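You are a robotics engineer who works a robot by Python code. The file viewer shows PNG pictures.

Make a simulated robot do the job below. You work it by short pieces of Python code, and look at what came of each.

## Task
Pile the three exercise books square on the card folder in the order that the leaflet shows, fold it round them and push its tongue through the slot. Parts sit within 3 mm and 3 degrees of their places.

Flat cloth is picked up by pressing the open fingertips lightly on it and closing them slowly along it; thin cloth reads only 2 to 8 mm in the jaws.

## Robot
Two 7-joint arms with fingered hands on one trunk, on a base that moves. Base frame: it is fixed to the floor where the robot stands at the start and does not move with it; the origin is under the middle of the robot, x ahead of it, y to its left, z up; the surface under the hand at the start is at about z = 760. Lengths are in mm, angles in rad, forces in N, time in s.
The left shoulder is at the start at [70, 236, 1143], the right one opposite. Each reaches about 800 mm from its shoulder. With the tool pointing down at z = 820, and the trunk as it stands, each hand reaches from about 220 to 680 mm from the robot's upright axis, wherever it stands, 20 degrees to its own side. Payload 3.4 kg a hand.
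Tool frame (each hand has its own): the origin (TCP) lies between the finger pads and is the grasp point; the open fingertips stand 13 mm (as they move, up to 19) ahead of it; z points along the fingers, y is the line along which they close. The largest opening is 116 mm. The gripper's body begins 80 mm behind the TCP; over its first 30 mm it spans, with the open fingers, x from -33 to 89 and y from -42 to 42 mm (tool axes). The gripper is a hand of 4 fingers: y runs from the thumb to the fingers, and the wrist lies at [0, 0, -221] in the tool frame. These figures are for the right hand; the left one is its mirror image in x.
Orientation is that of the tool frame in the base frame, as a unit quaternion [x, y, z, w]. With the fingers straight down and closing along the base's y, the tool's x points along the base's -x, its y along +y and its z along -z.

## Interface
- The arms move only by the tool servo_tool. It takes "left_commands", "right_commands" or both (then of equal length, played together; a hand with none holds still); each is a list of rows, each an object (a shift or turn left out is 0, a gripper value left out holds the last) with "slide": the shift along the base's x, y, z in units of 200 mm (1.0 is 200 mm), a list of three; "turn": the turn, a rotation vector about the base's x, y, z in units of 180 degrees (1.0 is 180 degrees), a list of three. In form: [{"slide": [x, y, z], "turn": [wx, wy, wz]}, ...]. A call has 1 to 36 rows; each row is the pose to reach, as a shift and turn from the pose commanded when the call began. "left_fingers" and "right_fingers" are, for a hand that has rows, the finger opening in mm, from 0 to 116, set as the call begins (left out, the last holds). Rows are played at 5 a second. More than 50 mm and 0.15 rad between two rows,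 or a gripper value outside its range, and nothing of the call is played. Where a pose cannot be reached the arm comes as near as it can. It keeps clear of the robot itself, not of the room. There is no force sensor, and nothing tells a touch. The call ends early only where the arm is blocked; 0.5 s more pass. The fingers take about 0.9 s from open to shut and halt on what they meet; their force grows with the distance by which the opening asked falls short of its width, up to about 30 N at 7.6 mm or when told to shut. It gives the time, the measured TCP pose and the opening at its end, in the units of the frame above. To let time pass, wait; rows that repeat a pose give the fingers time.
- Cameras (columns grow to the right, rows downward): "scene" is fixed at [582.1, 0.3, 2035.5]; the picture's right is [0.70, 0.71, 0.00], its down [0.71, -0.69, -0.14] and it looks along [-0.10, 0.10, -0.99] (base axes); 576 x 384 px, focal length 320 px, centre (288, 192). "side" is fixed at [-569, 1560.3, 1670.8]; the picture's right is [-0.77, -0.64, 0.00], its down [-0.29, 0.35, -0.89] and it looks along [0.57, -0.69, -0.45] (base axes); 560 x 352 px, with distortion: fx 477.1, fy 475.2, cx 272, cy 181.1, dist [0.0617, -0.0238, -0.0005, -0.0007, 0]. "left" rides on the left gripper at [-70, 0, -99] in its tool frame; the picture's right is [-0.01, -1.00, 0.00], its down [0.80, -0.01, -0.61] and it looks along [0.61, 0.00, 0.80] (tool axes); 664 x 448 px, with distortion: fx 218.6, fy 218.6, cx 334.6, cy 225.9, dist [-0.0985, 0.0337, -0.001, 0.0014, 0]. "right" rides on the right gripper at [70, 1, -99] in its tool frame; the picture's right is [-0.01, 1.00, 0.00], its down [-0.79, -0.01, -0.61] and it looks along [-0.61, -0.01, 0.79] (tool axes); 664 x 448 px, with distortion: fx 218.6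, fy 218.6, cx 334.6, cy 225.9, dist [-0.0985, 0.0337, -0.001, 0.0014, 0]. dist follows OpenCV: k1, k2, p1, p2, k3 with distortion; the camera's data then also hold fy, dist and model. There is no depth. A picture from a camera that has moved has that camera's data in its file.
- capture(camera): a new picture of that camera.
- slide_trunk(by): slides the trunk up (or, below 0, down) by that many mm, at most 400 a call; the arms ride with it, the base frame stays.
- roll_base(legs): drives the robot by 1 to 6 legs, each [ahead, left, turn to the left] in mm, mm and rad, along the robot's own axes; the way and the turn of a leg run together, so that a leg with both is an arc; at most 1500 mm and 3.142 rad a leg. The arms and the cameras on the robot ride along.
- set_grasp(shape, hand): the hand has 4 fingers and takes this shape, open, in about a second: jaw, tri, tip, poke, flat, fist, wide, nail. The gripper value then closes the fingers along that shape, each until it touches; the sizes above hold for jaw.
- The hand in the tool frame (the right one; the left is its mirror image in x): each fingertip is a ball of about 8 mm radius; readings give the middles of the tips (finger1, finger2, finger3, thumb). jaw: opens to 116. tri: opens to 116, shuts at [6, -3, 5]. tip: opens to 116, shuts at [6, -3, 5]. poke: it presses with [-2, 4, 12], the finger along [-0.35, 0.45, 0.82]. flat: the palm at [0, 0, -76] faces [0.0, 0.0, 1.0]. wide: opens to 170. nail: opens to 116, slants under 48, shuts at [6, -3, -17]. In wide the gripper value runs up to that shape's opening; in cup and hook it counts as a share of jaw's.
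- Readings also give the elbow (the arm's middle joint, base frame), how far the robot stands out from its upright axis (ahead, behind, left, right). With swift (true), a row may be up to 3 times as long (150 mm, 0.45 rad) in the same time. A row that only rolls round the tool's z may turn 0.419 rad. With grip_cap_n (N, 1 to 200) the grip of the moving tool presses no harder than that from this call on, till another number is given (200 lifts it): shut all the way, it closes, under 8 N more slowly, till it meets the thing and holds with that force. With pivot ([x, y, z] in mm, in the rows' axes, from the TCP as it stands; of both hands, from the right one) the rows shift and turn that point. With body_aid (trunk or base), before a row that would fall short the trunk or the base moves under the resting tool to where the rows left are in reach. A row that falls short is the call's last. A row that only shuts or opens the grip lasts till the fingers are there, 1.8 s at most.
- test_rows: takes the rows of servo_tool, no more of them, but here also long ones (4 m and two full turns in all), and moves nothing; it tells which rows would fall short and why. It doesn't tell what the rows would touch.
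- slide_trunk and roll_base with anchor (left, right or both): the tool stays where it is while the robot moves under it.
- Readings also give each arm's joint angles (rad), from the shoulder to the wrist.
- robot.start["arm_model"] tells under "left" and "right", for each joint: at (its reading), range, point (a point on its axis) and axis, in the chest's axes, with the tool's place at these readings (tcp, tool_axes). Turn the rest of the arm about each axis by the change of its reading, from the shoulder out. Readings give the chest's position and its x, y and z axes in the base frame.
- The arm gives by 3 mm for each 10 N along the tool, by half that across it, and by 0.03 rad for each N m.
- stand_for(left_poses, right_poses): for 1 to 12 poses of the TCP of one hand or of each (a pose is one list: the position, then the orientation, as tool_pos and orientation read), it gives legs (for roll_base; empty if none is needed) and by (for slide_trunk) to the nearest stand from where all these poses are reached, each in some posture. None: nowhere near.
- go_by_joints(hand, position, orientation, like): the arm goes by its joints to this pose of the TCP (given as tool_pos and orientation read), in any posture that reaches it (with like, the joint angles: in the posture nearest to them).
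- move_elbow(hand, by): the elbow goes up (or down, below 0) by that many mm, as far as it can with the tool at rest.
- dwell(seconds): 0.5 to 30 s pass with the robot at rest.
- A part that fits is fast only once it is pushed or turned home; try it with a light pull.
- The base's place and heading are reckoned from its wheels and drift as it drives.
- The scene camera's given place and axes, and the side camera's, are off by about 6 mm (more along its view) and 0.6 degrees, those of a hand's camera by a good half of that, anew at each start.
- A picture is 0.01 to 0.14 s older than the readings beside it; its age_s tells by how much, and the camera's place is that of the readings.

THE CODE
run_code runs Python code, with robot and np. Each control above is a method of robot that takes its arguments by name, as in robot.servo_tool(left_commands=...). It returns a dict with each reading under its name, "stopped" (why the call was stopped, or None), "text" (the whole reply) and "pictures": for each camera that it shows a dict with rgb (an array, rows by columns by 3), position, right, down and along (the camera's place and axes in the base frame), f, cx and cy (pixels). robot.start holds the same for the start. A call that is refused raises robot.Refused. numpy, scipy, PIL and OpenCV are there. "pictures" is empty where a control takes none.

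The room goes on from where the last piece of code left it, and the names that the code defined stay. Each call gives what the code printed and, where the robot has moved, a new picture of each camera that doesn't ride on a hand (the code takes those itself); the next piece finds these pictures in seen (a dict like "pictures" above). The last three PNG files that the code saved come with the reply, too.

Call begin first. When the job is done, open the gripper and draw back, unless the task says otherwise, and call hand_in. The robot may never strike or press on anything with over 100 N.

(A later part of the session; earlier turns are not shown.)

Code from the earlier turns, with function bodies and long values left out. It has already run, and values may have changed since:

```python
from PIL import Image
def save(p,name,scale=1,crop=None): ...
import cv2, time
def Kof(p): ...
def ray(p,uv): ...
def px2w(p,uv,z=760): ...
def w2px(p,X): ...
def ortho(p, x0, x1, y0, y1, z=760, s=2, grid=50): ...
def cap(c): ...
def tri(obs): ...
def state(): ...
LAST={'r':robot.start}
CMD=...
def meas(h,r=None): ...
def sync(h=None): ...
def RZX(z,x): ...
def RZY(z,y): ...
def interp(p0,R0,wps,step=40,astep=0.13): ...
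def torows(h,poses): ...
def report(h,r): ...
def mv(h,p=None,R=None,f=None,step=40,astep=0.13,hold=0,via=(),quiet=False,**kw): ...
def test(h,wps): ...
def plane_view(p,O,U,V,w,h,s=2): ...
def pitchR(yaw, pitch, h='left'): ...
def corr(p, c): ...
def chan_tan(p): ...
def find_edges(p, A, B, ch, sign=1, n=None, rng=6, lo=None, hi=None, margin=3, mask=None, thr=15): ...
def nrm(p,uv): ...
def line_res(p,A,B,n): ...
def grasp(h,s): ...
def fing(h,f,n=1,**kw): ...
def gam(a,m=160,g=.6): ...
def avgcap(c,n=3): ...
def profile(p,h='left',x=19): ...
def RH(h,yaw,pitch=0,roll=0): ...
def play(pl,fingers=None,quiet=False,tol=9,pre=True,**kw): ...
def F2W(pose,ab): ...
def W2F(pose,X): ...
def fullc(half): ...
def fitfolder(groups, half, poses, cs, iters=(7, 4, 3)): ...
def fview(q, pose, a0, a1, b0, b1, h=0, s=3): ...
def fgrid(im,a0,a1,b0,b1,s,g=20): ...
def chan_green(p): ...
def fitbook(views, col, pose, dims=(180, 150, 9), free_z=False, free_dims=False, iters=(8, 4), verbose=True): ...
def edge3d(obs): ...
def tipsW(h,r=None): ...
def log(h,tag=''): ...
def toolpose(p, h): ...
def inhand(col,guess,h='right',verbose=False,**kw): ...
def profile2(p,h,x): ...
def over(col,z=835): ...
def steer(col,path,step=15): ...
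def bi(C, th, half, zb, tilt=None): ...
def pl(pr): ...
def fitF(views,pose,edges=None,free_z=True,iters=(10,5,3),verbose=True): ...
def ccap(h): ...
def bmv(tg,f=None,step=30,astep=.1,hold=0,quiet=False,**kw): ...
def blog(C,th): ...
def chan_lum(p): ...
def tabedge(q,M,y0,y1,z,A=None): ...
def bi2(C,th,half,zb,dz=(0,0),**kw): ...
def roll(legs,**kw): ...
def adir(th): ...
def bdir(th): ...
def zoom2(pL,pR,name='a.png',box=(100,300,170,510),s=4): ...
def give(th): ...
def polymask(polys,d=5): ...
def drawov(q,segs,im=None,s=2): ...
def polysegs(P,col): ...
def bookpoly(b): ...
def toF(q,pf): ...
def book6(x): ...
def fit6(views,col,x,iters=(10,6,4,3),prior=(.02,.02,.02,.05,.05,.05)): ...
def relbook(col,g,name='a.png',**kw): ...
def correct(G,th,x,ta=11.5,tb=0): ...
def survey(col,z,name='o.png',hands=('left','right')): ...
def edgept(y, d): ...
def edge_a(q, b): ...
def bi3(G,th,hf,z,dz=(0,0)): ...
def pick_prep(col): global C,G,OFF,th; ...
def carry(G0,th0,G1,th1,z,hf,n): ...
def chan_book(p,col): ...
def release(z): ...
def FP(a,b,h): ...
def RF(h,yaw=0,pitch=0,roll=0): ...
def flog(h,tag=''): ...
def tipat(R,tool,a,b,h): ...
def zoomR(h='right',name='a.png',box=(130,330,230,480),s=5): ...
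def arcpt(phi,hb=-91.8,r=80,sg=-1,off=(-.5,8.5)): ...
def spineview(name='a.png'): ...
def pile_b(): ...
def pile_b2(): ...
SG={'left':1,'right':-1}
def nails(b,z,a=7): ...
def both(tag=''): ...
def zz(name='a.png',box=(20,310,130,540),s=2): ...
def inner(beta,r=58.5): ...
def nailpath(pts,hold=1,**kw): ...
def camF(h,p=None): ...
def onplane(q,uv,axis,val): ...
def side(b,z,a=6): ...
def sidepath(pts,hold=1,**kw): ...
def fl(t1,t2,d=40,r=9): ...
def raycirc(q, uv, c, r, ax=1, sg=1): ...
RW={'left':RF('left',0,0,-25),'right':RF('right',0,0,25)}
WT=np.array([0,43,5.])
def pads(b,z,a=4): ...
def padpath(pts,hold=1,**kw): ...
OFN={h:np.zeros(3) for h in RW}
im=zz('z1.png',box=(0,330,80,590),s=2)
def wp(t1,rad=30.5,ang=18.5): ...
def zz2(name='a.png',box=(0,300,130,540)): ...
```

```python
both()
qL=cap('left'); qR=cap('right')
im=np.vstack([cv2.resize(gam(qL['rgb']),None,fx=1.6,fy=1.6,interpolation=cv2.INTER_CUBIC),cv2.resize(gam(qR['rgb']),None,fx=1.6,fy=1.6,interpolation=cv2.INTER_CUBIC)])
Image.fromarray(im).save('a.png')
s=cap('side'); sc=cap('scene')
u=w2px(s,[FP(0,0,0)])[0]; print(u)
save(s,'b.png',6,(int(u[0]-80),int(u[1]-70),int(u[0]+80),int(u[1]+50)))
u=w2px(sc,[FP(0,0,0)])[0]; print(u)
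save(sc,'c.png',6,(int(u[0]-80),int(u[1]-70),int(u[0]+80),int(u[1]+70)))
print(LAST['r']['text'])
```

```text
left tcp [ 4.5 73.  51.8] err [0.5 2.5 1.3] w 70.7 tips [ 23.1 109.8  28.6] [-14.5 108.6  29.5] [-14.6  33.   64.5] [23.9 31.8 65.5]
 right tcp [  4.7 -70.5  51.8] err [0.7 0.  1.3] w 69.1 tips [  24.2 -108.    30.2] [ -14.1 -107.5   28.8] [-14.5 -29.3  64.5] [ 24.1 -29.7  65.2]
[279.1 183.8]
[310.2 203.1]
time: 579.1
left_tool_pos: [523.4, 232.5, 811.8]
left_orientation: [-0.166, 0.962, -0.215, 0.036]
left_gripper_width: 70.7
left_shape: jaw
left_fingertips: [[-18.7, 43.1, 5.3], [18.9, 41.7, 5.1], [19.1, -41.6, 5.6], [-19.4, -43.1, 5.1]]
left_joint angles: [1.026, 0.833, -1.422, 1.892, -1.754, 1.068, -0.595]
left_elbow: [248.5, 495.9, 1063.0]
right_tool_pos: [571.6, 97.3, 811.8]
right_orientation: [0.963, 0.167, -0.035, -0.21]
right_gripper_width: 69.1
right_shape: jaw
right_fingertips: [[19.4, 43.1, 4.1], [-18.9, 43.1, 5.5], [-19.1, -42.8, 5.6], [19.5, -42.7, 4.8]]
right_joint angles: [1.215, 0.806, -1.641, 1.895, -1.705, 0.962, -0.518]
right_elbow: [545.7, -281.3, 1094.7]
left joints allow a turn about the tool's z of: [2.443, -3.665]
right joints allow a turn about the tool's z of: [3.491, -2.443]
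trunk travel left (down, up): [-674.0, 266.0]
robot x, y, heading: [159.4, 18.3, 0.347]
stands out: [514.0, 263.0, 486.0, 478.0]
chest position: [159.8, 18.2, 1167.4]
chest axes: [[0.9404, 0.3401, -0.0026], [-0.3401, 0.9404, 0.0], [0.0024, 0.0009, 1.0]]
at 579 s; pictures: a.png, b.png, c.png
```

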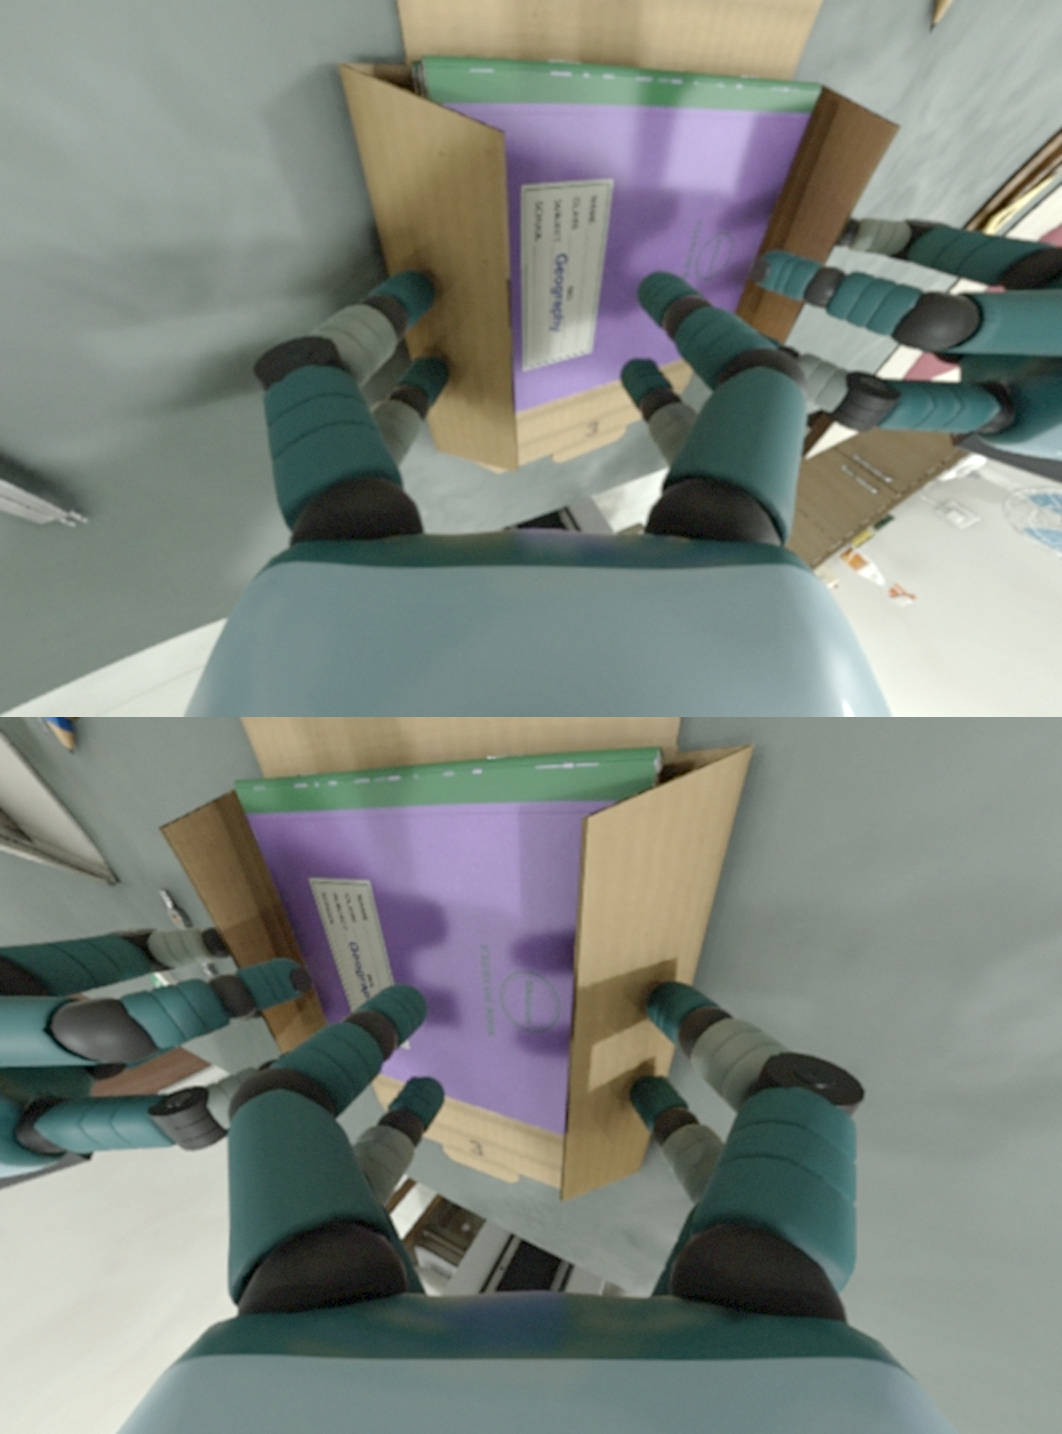

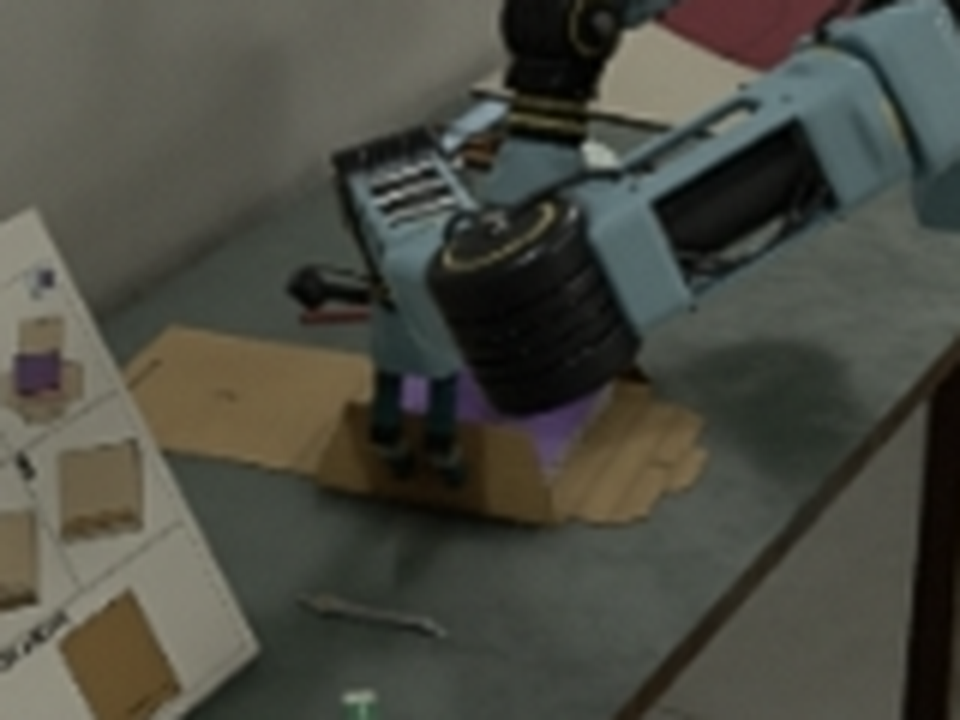

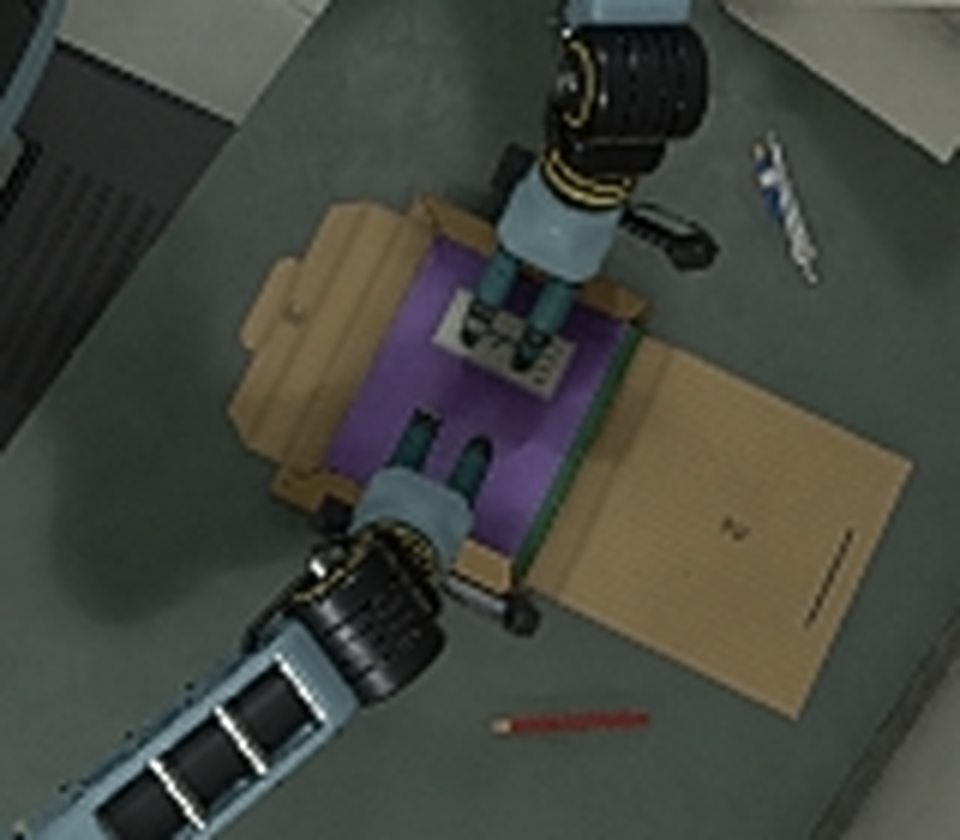

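```python
def un(u,s=1.6): return [(u[0]+.5)/s-.5,(u[1]+.5)/s-.5]
FL=camF('left',qL); FR=camF('right',qR)
print(FL['position'],FR['position'])
print('L crease',onplane(FL,[un((340,66))],0,88.4), 'tip',onplane(FL,[un((503,131))],0,72.4),onplane(FL,[un((516,468))],0,-58.4))
print('R crease',onplane(FR,[un((752,28))],0,88.4), 'tip',onplane(FR,[un((585,100))],0,72.4),onplane(FR,[un((563,482))],0,-58.4))
print(raycirc(FL,un((340,66)),np.array([93.8,.5]),20.3,1,1))
print(raycirc(FR,un((752,28)),np.array([93.8,.5]),20.3,1,-1))
print('stereo L tip',tri([(FL,un((503,131))),(FR,un((162,828-717)))]) if False else '')
```

```text
[ 76.1 112.9 146.4] [  72.3 -113.9  137.8]
L crease [[ 88.4 111.2 -27.7]] tip [[72.4 90.8 85.9]] [[-58.4  80.9  56.5]]
R crease [[  88.4 -115.     7.7]] tip [[  72.4 -108.7  122. ]] [[-58.4 -88.4  55.8]]
[(28.9, array([ 85.7, 111.6,  10.3])), (-30.1, array([ 87.1, 111.4,  -9.7]))]
[(0.5, array([ 89.3, 115.1,   0.7]))]
stereo L tip 
at 579 s; pictures: none, as the robot has not moved
```

```python
print('L tip',tri([(FL,[un((503,131))]),(FR,[un((162,111))])]))
print('R tip',tri([(FL,[un((899,125))]),(FR,[un((585,100))])]))
print('book far L',tri([(FL,[un((424,57))]),(FR,[un((236,63))])]))
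print('book far R',tri([(FL,[un((821,84))]),(FR,[un((658,31))])]))
a=cv2.resize(gam(qL['rgb'])[20:120,190:350],None,fx=6,fy=6,interpolation=cv2.INTER_CUBIC)
b=cv2.resize(gam(qR['rgb'])[0:100,340:500],None,fx=6,fy=6,interpolation=cv2.INTER_CUBIC)
c=cv2.resize(gam(qL['rgb'])[30:130,450:610],None,fx=6,fy=6,interpolation=cv2.INTER_CUBIC)
d=cv2.resize(gam(qR['rgb'])[20:120,70:230],None,fx=6,fy=6,interpolation=cv2.INTER_CUBIC)
Image.fromarray(np.vstack([np.hstack([a,b]),np.hstack([d,c])])).save('a.png')
```

```text
L tip (array([71.5, 79.6, 55.3]), [1.0, 1.0])
R tip (array([ 72. , -88.5,  59.5]), [0.8, 0.8])
book far L (array([88.6, 88.5, 15.7]), [0.9, 0.9])
book far R (array([ 86.8, -93.6,  19.2]), [0.8, 0.8])
at 579 s; pictures: a.png
```

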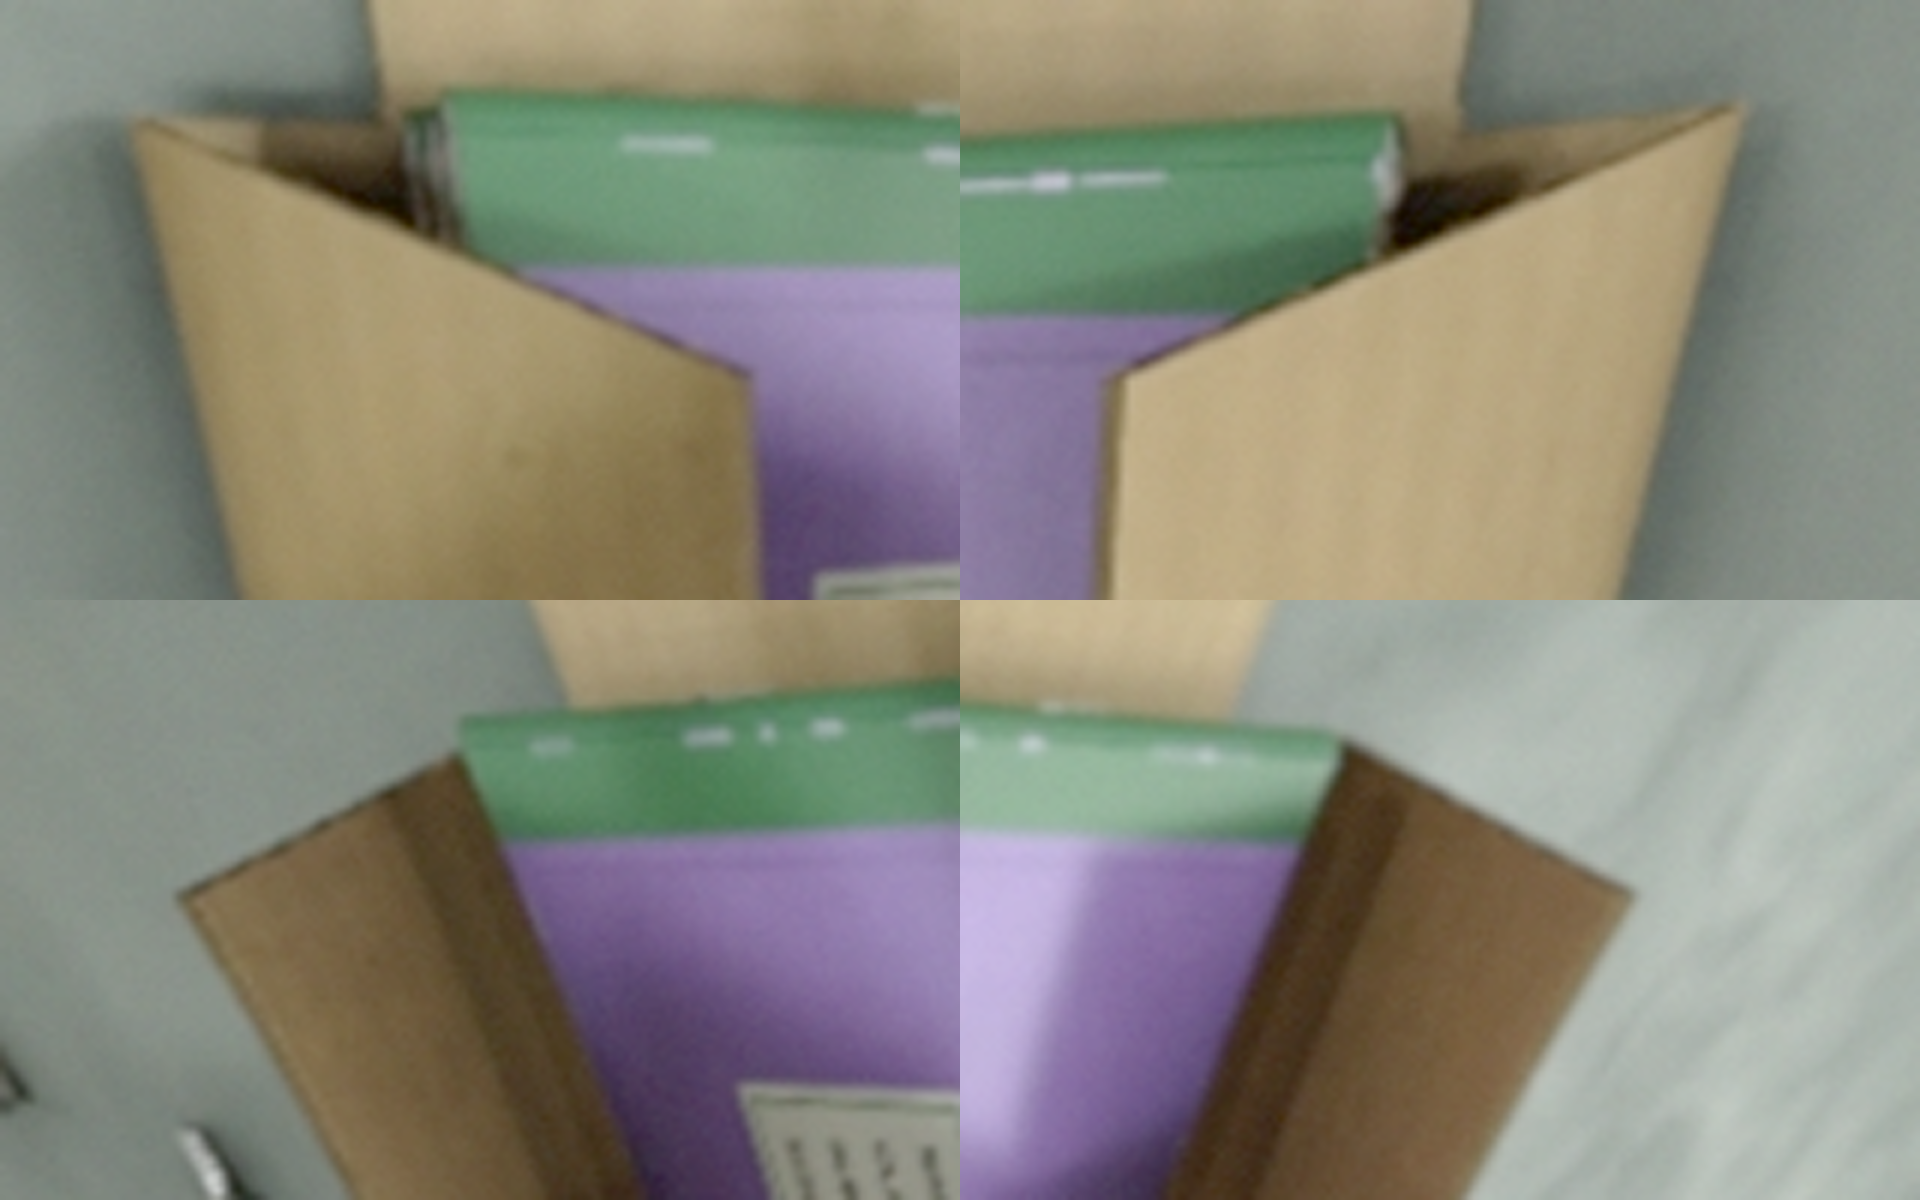

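```python
JT=np.array([0,0,5.])
def pin(t1,phi,d=40,db=0,dh=0,a=7,lean=None):
    t=np.radians(t1); ph=np.radians(phi)
    b=93.8+20.3*np.cos(t)+d*np.cos(ph)+db; z=.5+20.3*np.sin(t)+d*np.sin(ph)+dh
    ro=(90-phi) if lean is None else lean
    out={}
    for h in ('left','right'):
        R=RF(h,0,0,-SG[h]*ro); out[h]=(tipat(R,JT,a,SG[h]*b,z),R)
    return out
print([ (RW[h]*RF(h,0,0,-SG[h]*25).inv()).magnitude() for h in RW])
bmv(pin(0,74),step=12,hold=2,quiet=True)
both()
qL=cap('left'); qR=cap('right')
def two(name='a.png',s=1.6):
    global qL,qR,FL,FR
    qL=cap('left'); qR=cap('right'); FL=camF('left',qL); FR=camF('right',qR)
    im=np.vstack([cv2.resize(gam(q['rgb']),None,fx=s,fy=s,interpolation=cv2.INTER_CUBIC) for q in (qL,qR)])
    Image.fromarray(im).save(name)
two()
```

```text
[0.0, 0.0]
 left tcp [  7.2 126.9  45.8] err [0.2 0.4 2. ] w 70.2 tips [ 25.3 166.   29.5] [-12.  165.5  29.5] [-11.7  85.3  51.8] [26.8 84.2 52.6]
 right tcp [   7.1 -125.4   46. ] err [0.1 1.1 2.2] w 69.1 tips [  26.7 -165.7   30.2] [ -12.  -164.4   29.6] [-12.1 -82.8  52.4] [ 26.5 -83.   53.2]
at 581 s; pictures: scene, side, a.png
```

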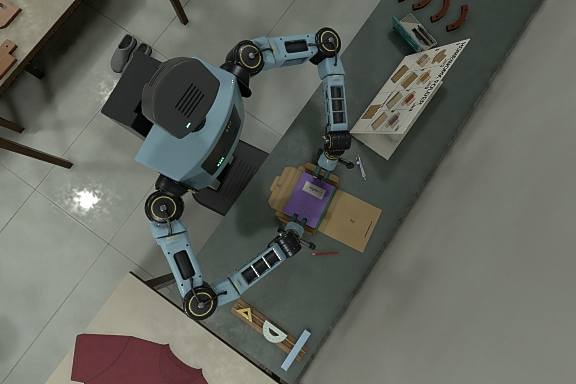

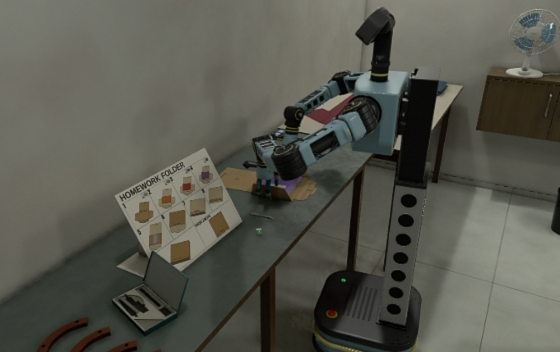

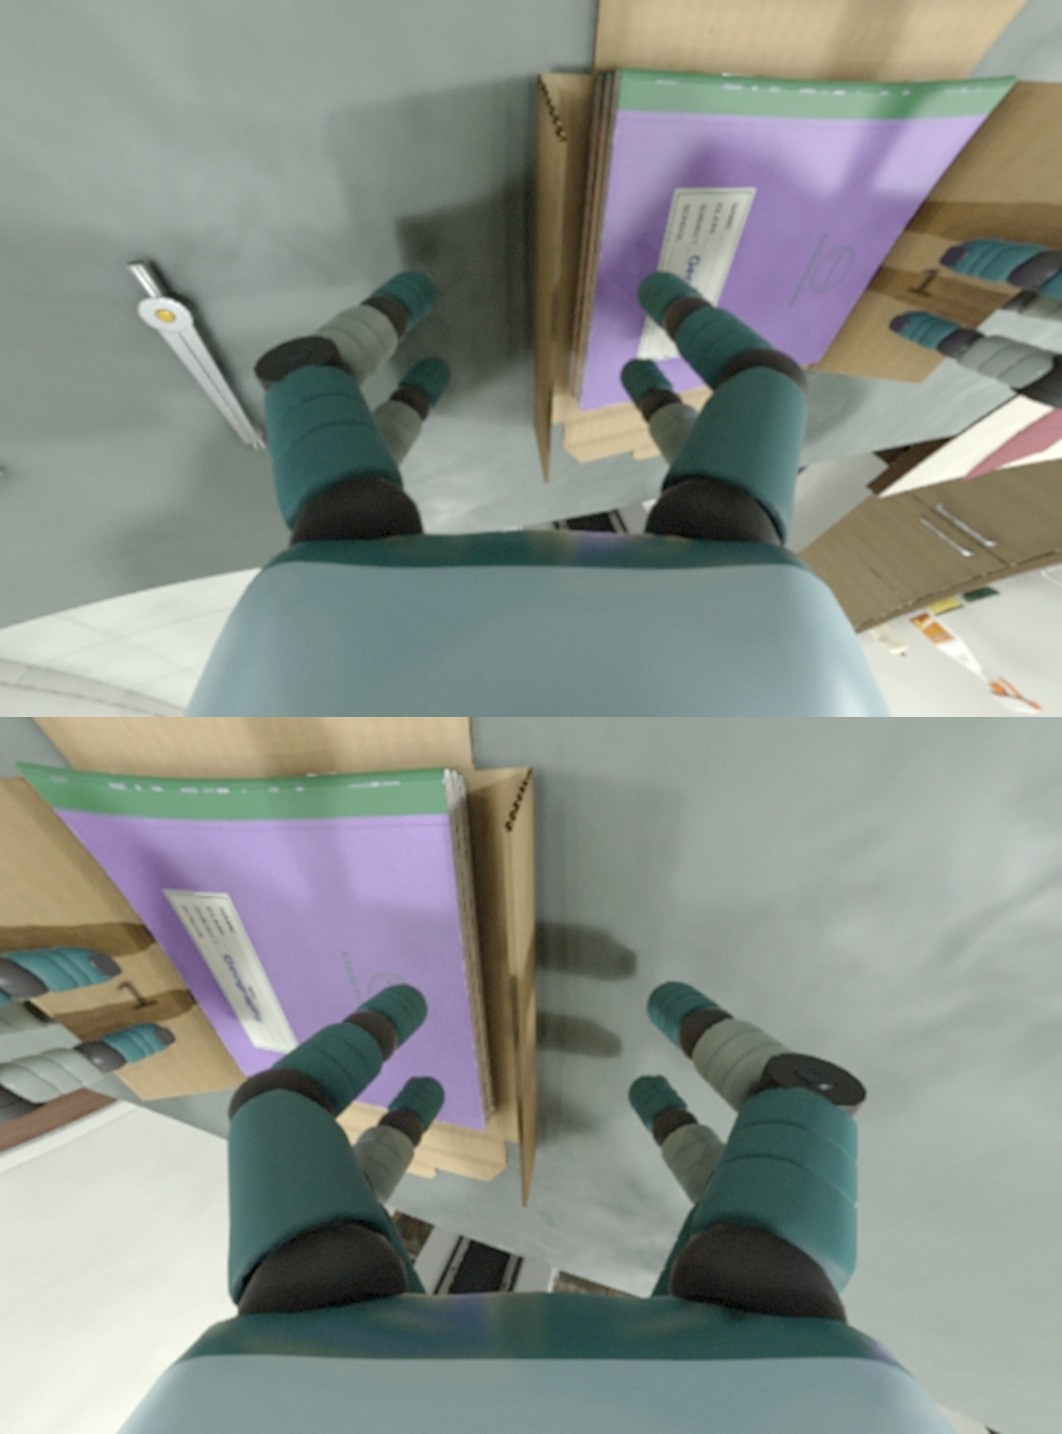

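```python
print(raycirc(FL,un((566,139)),np.array([113.9,.5]),60,1,1)[0], raycirc(FL,un((547,482)),np.array([113.9,.5]),60,1,1)[0], onplane(FL,[un((538,73))],2,.5),onplane(FL,[un((594,73))],2,.5))
print(raycirc(FR,un((508,113)),np.array([113.9,.5]),60,1,-1)[0], raycirc(FR,un((526,488)),np.array([113.9,.5]),60,1,-1)[0], onplane(FR,[un((532,52))],2,.5),onplane(FR,[un((473,52))],2,.5))
a=cv2.resize(gam(qL['rgb'])[30:130,300:420],None,fx=8,fy=8,interpolation=cv2.INTER_CUBIC)
b=cv2.resize(gam(qR['rgb'])[15:115,255:375],None,fx=8,fy=8,interpolation=cv2.INTER_CUBIC)
Image.fromarray(np.hstack([a,b])).save('a.png')
```

```text
(80.9, array([ 71.4, 123.4,  59.7])) (80.3, array([-59.2, 124. ,  59.6])) [[ 87.1 113.4   0.5]] [[87.7 92.8  0.5]]
(79.0, array([ 73.6, 125.4,  59.4])) (78.7, array([-56.3, 125.6,  59.3])) [[  89.  -113.1    0.5]] [[ 89.8 -92.8   0.5]]
at 581 s; pictures: a.png
```

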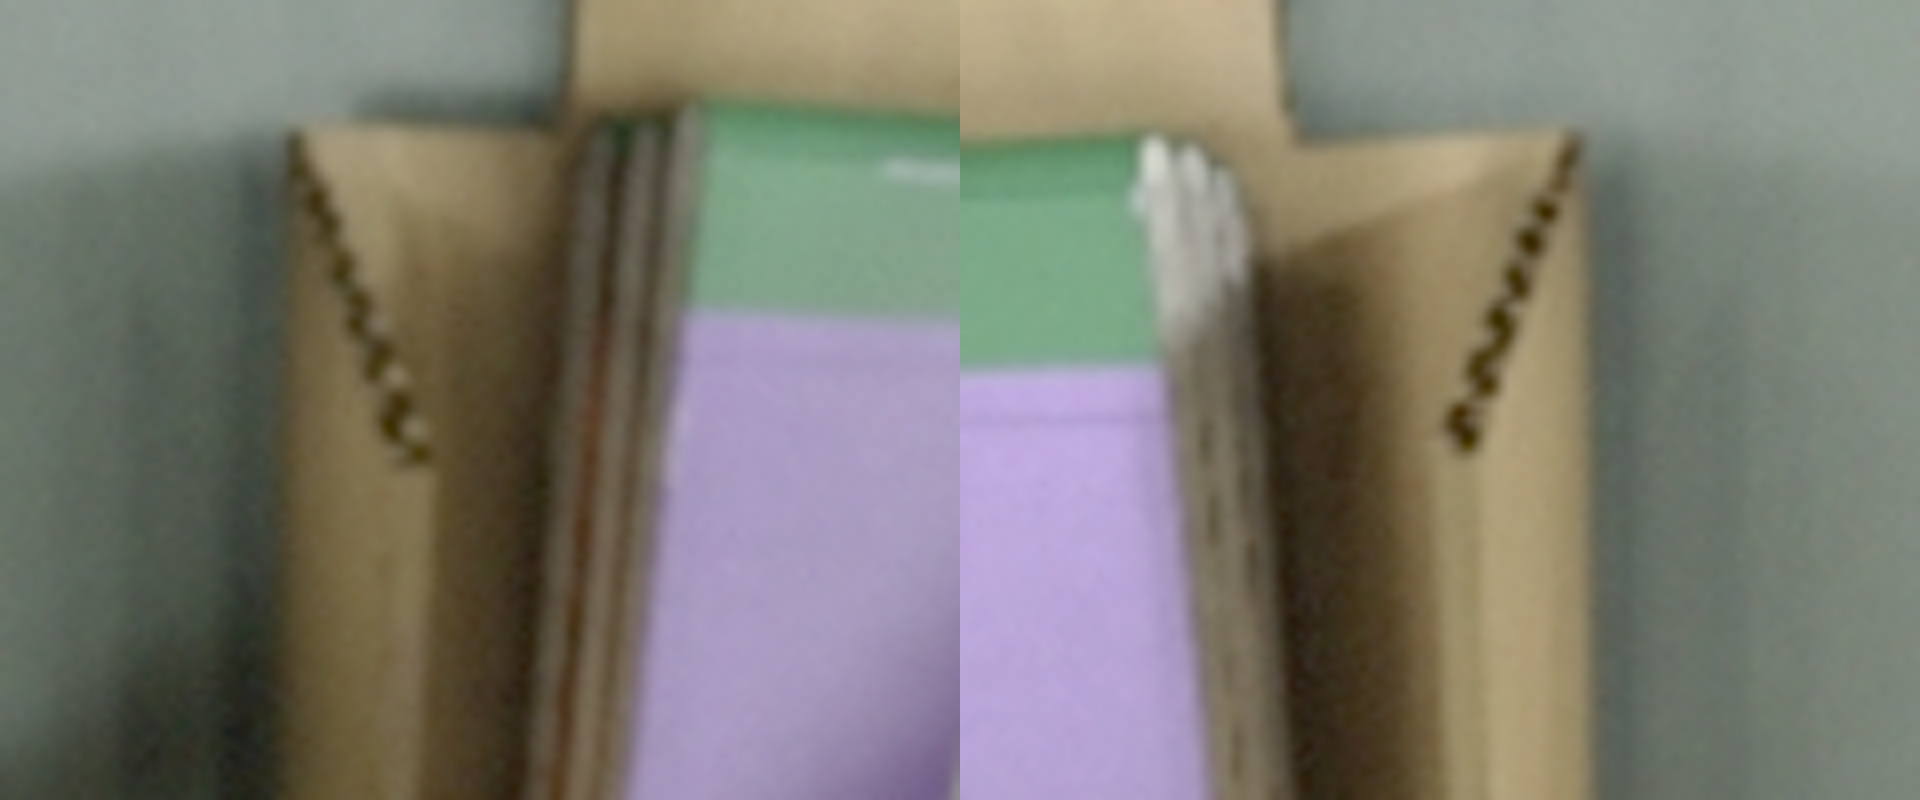

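```python
bmv(pin(0,80,db=-.3,dh=-1),f=20,step=12,hold=4,quiet=True)
both()
two('b.png',1.2)
r=play({h:[CMD[h]]*5 for h in CMD},{h:0 for h in CMD},quiet=True,grip_cap_n=4)
both()
two()
```

```text
left tcp [  8.1 122.2  45.1] err [1.1 0.6 1.3] w 19.0 tips [ 26.5 140.3  37.1] [-11.1 139.2  37.2] [-11.6 103.4  43.6] [ 27.1 103.6  43.1]
 right tcp [   7.  -120.6   46.3] err [-0.   1.   2.5] w 19.9 tips [  25.2 -137.7   39.2] [ -11.3 -137.    38. ] [ -11.5 -102.    43.8] [  25.6 -102.8   44.3]
 left tcp [  8.1 122.2  44.8] err [1.1 0.6 1. ] w 0.0 tips [ 27.2 129.5  39.4] [-10.7 128.8  39.4] [-10.8 115.4  40.5] [ 26.4 115.5  40.6]
 right tcp [   7.  -120.5   46.1] err [-0.   1.1  2.3] w 0.0 tips [  25.2 -127.    40.8] [ -11.2 -127.9   39.9] [ -13.2 -113.7   42.8] [  26.  -114.1   42.8]
at 584 s; pictures: scene, side, b.png, a.png
```

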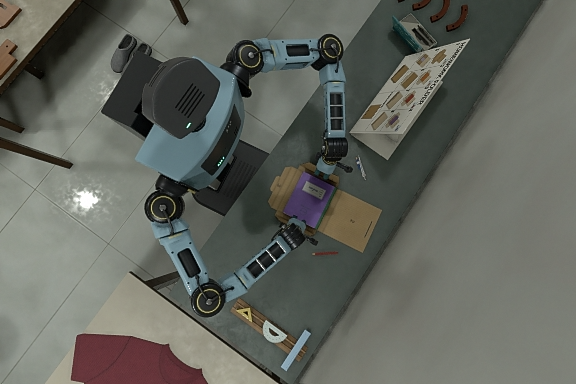

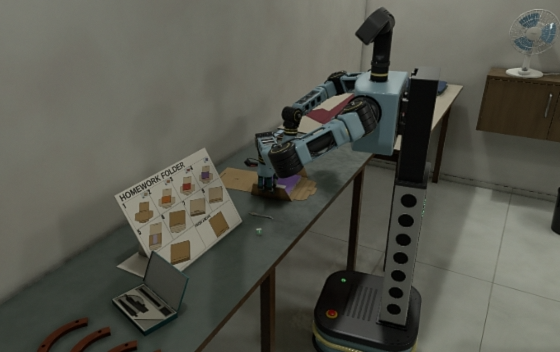

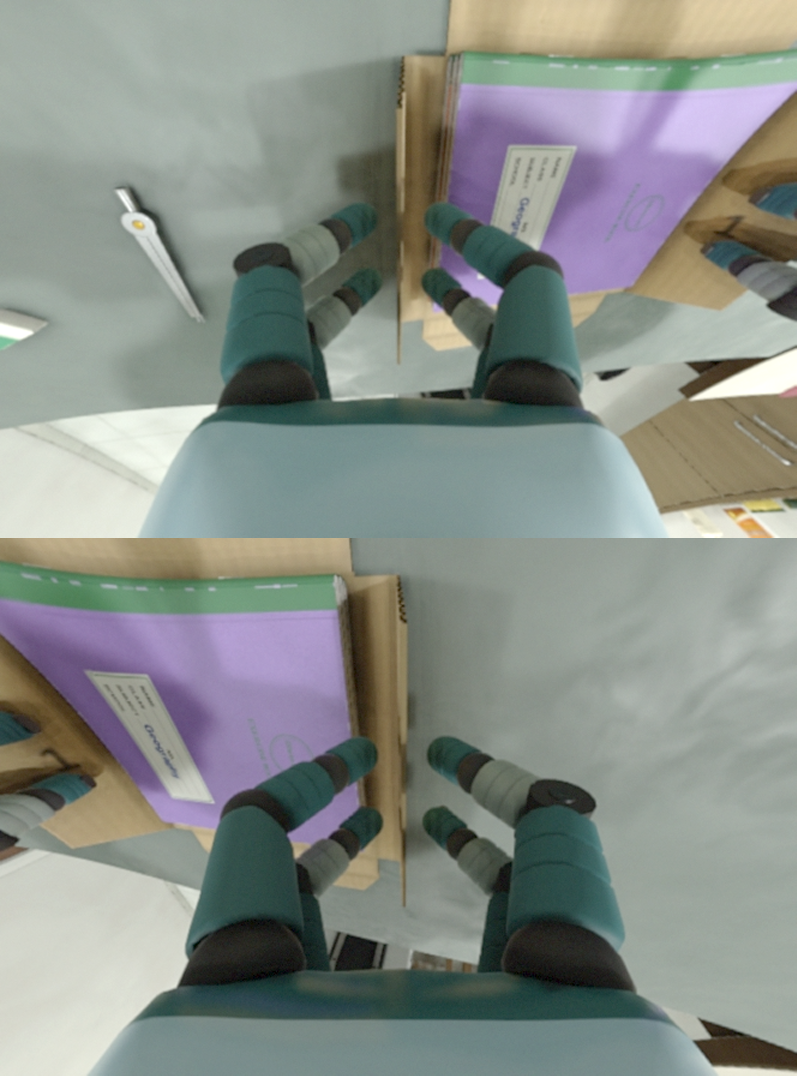

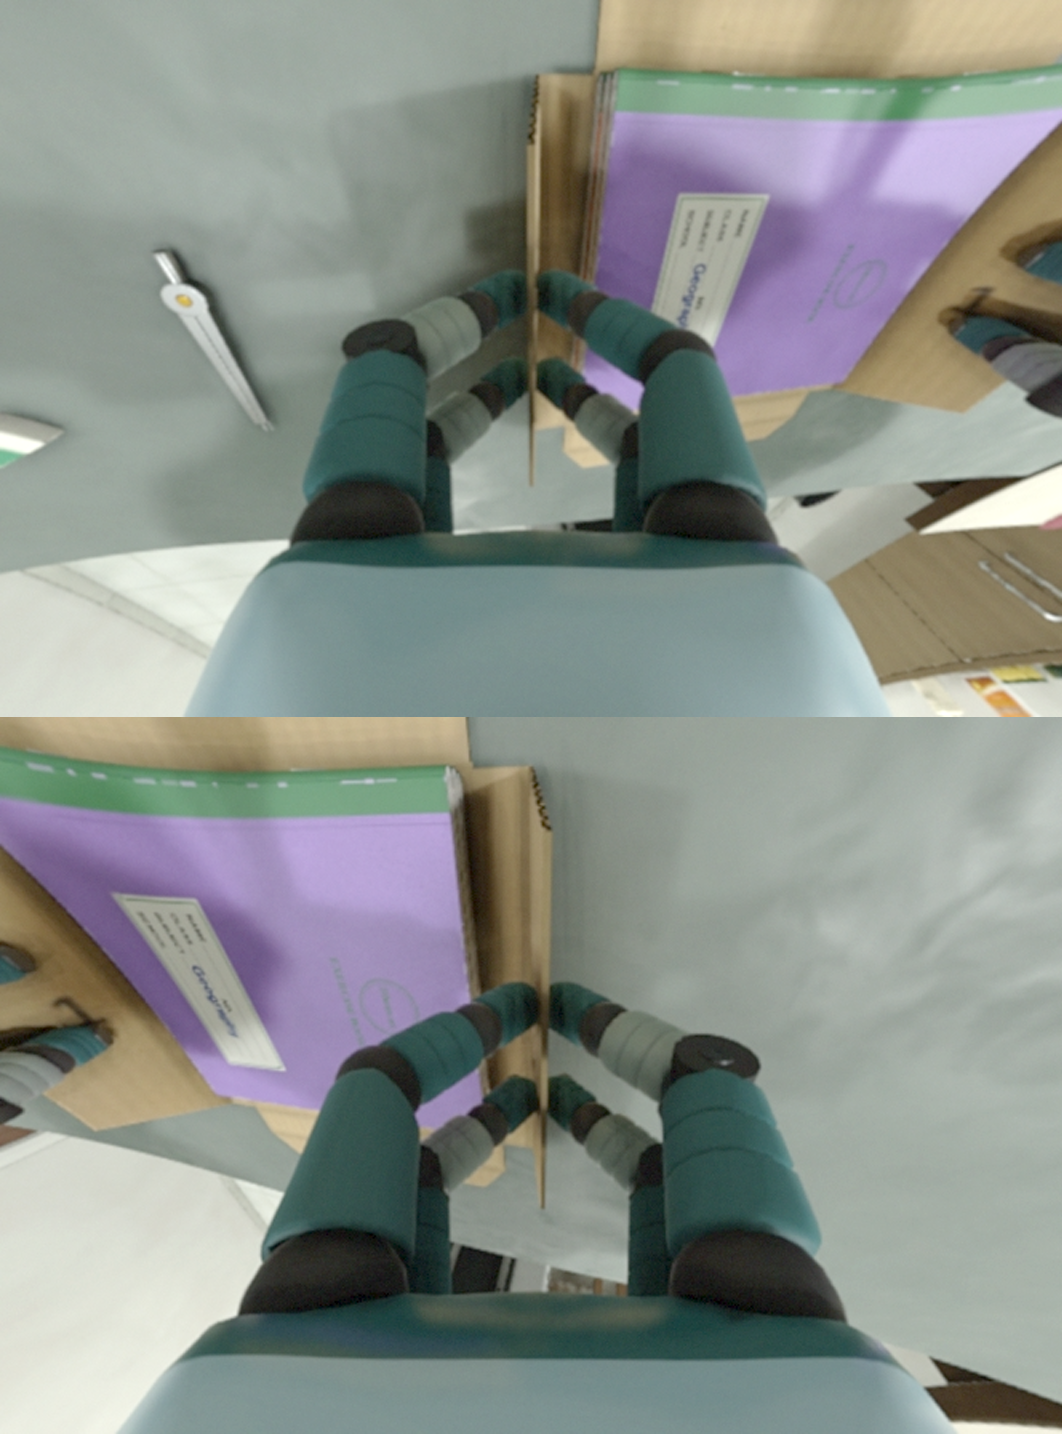

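```python
def pinpath(pts,hold=2,**kw):
    ps=[pin(*p[:2],**(p[2] if len(p)>2 else {})) for p in pts]; ps+=[ps[-1]]*hold
    return play({h:[p[h] for p in ps] for h in ('left','right')},quiet=True,**kw)
o=dict(db=-.6,dh=-1.3)
pinpath([(t,80+t*10/35,o) for t in np.linspace(0,35,9)[1:]])
both(); two()
```

```text
left tcp [  7.5 110.8  56.3] err [0.5 0.9 0.5] w 0.0 tips [ 26.7 118.8  52.4] [-11.2 118.3  52. ] [-11.4 104.9  50.7] [ 26.7 105.   52.3]
 right tcp [   7.4 -109.9   57.4] err [ 0.4 -0.1  1.6] w 0.0 tips [  25.6 -117.4   53.3] [ -10.8 -118.2   52.7] [ -12.7 -103.7   53. ] [  24.9 -104.3   52. ]
at 586 s; pictures: scene, side, a.png
```

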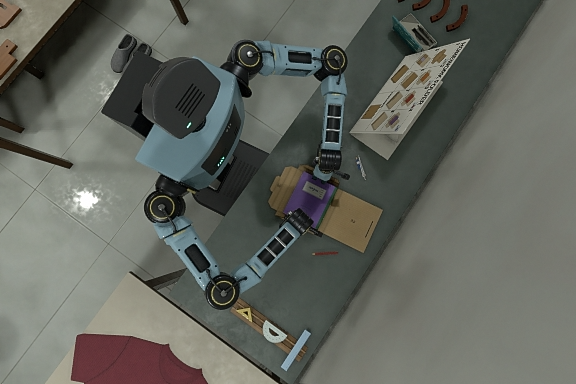

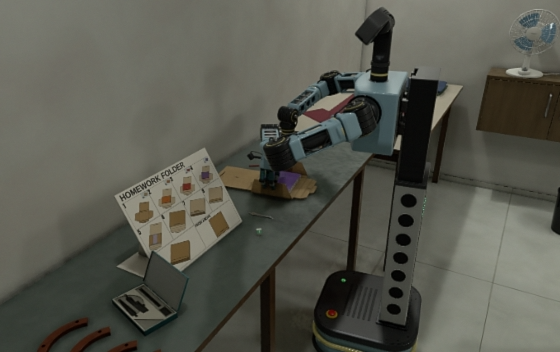

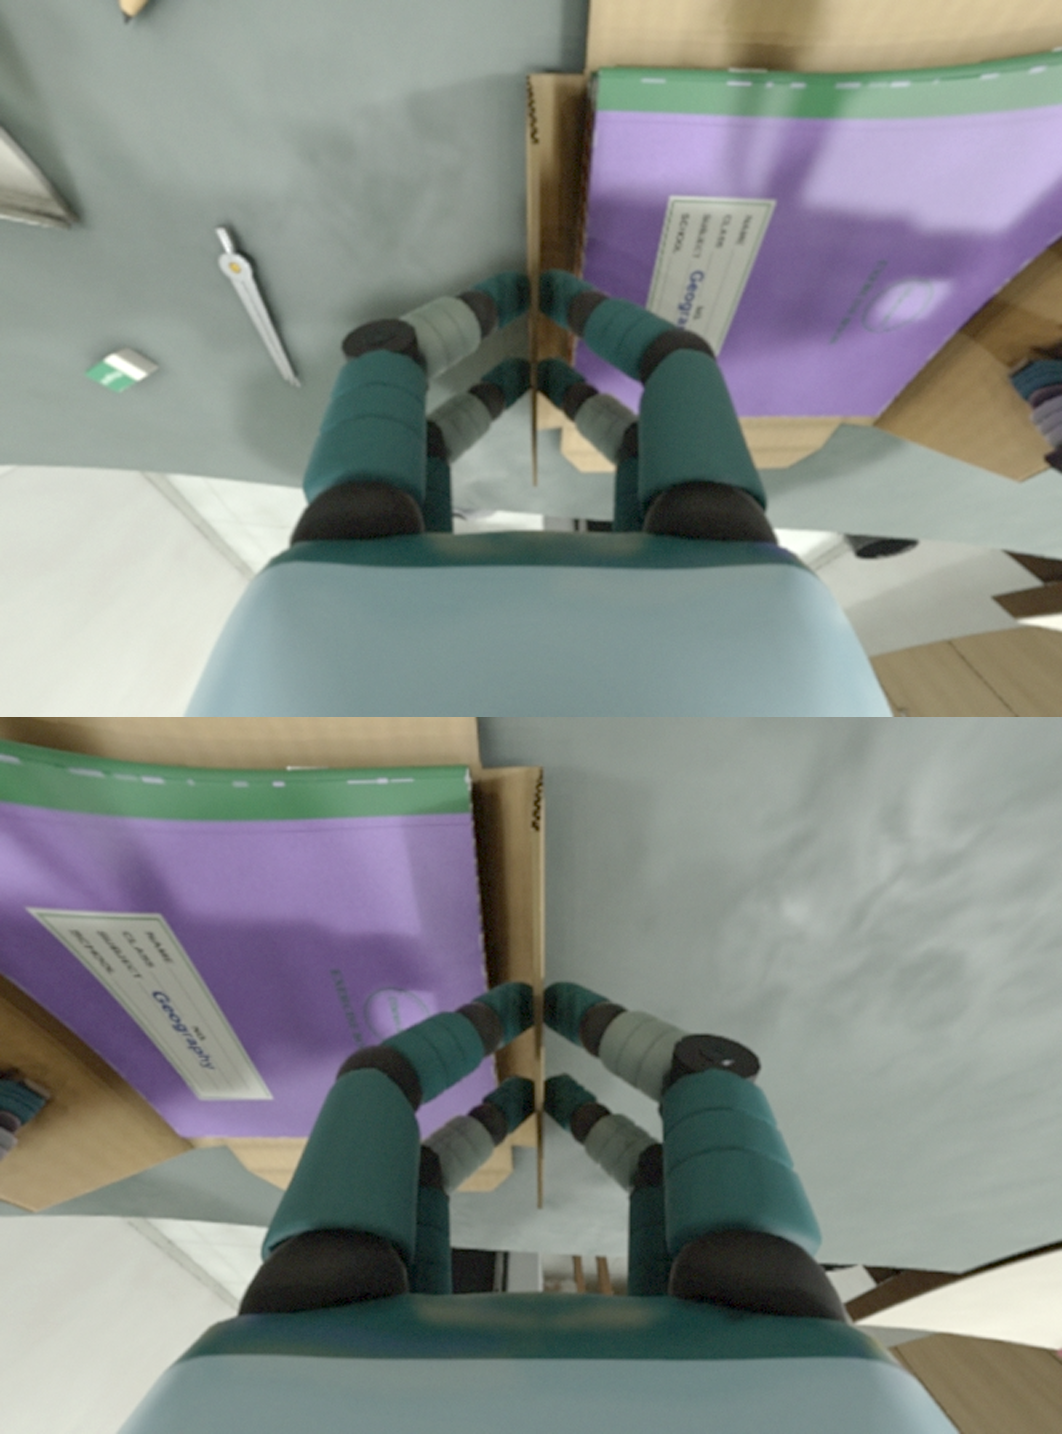

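```python
print('label1',tri([(FL,[un((669,197))]),(FR,[un((26,192))])]))
print('label2',tri([(FL,[un((776,199))]),(FR,[un((163,197))])]))
print('L crease',onplane(FL,[un((528,73))],2,12.5),'R crease',onplane(FR,[un((543,50))],2,13))
print('L tip',onplane(FL,[un((535,143))],2,72),'R tip',onplane(FR,[un((536,113))],2,72.5))
for hh in (0,5,8,11): print(hh,onplane(FL,[un((585,73))],2,hh+1),onplane(FR,[un((483,52))],2,hh+1),onplane(FL,[un((596,70))],2,hh+17),onplane(FR,[un((468,51))],2,hh+17))
a=cv2.resize(gam(qL['rgb'])[10:110,300:420],None,fx=8,fy=8,interpolation=cv2.INTER_CUBIC)
b=cv2.resize(gam(qR['rgb'])[0:100,255:375],None,fx=8,fy=8,interpolation=cv2.INTER_CUBIC)
Image.fromarray(np.hstack([a,b])).save('a.png')
s=avgcap('side',4); u=w2px(s,[FP(0,0,0)])[0]
save(s,'b.png',8,(int(u[0]-70),int(u[1]-40),int(u[0]+60),int(u[1]+35)))
```

```text
label1 (array([52.4, 62.5, 26. ]), [0.9, 0.9])
label2 (array([52.7, 21.7, 25.2]), [0.7, 0.7])
L crease [[ 88.1 113.8  12.5]] R crease [[  90.1 -112.8   13. ]]
L tip [[ 71.5 110.8  72. ]] R tip [[  74.6 -110.4   72.5]]
0 [[88.9 93.3  1. ]] [[ 91.1 -92.9   1. ]] [[88.7 91.5 17. ]] [[ 89.8 -90.3  17. ]]
5 [[88.6 93.8  6. ]] [[ 90.6 -93.5   6. ]] [[88.3 92.1 22. ]] [[ 89.3 -91.   22. ]]
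8 [[88.4 94.2  9. ]] [[ 90.3 -93.8   9. ]] [[88.1 92.5 25. ]] [[ 89.  -91.4  25. ]]
11 [[88.2 94.5 12. ]] [[ 90.  -94.2  12. ]] [[87.9 92.9 28. ]] [[ 88.7 -91.9  28. ]]
at 586 s; pictures: a.png, b.png
```

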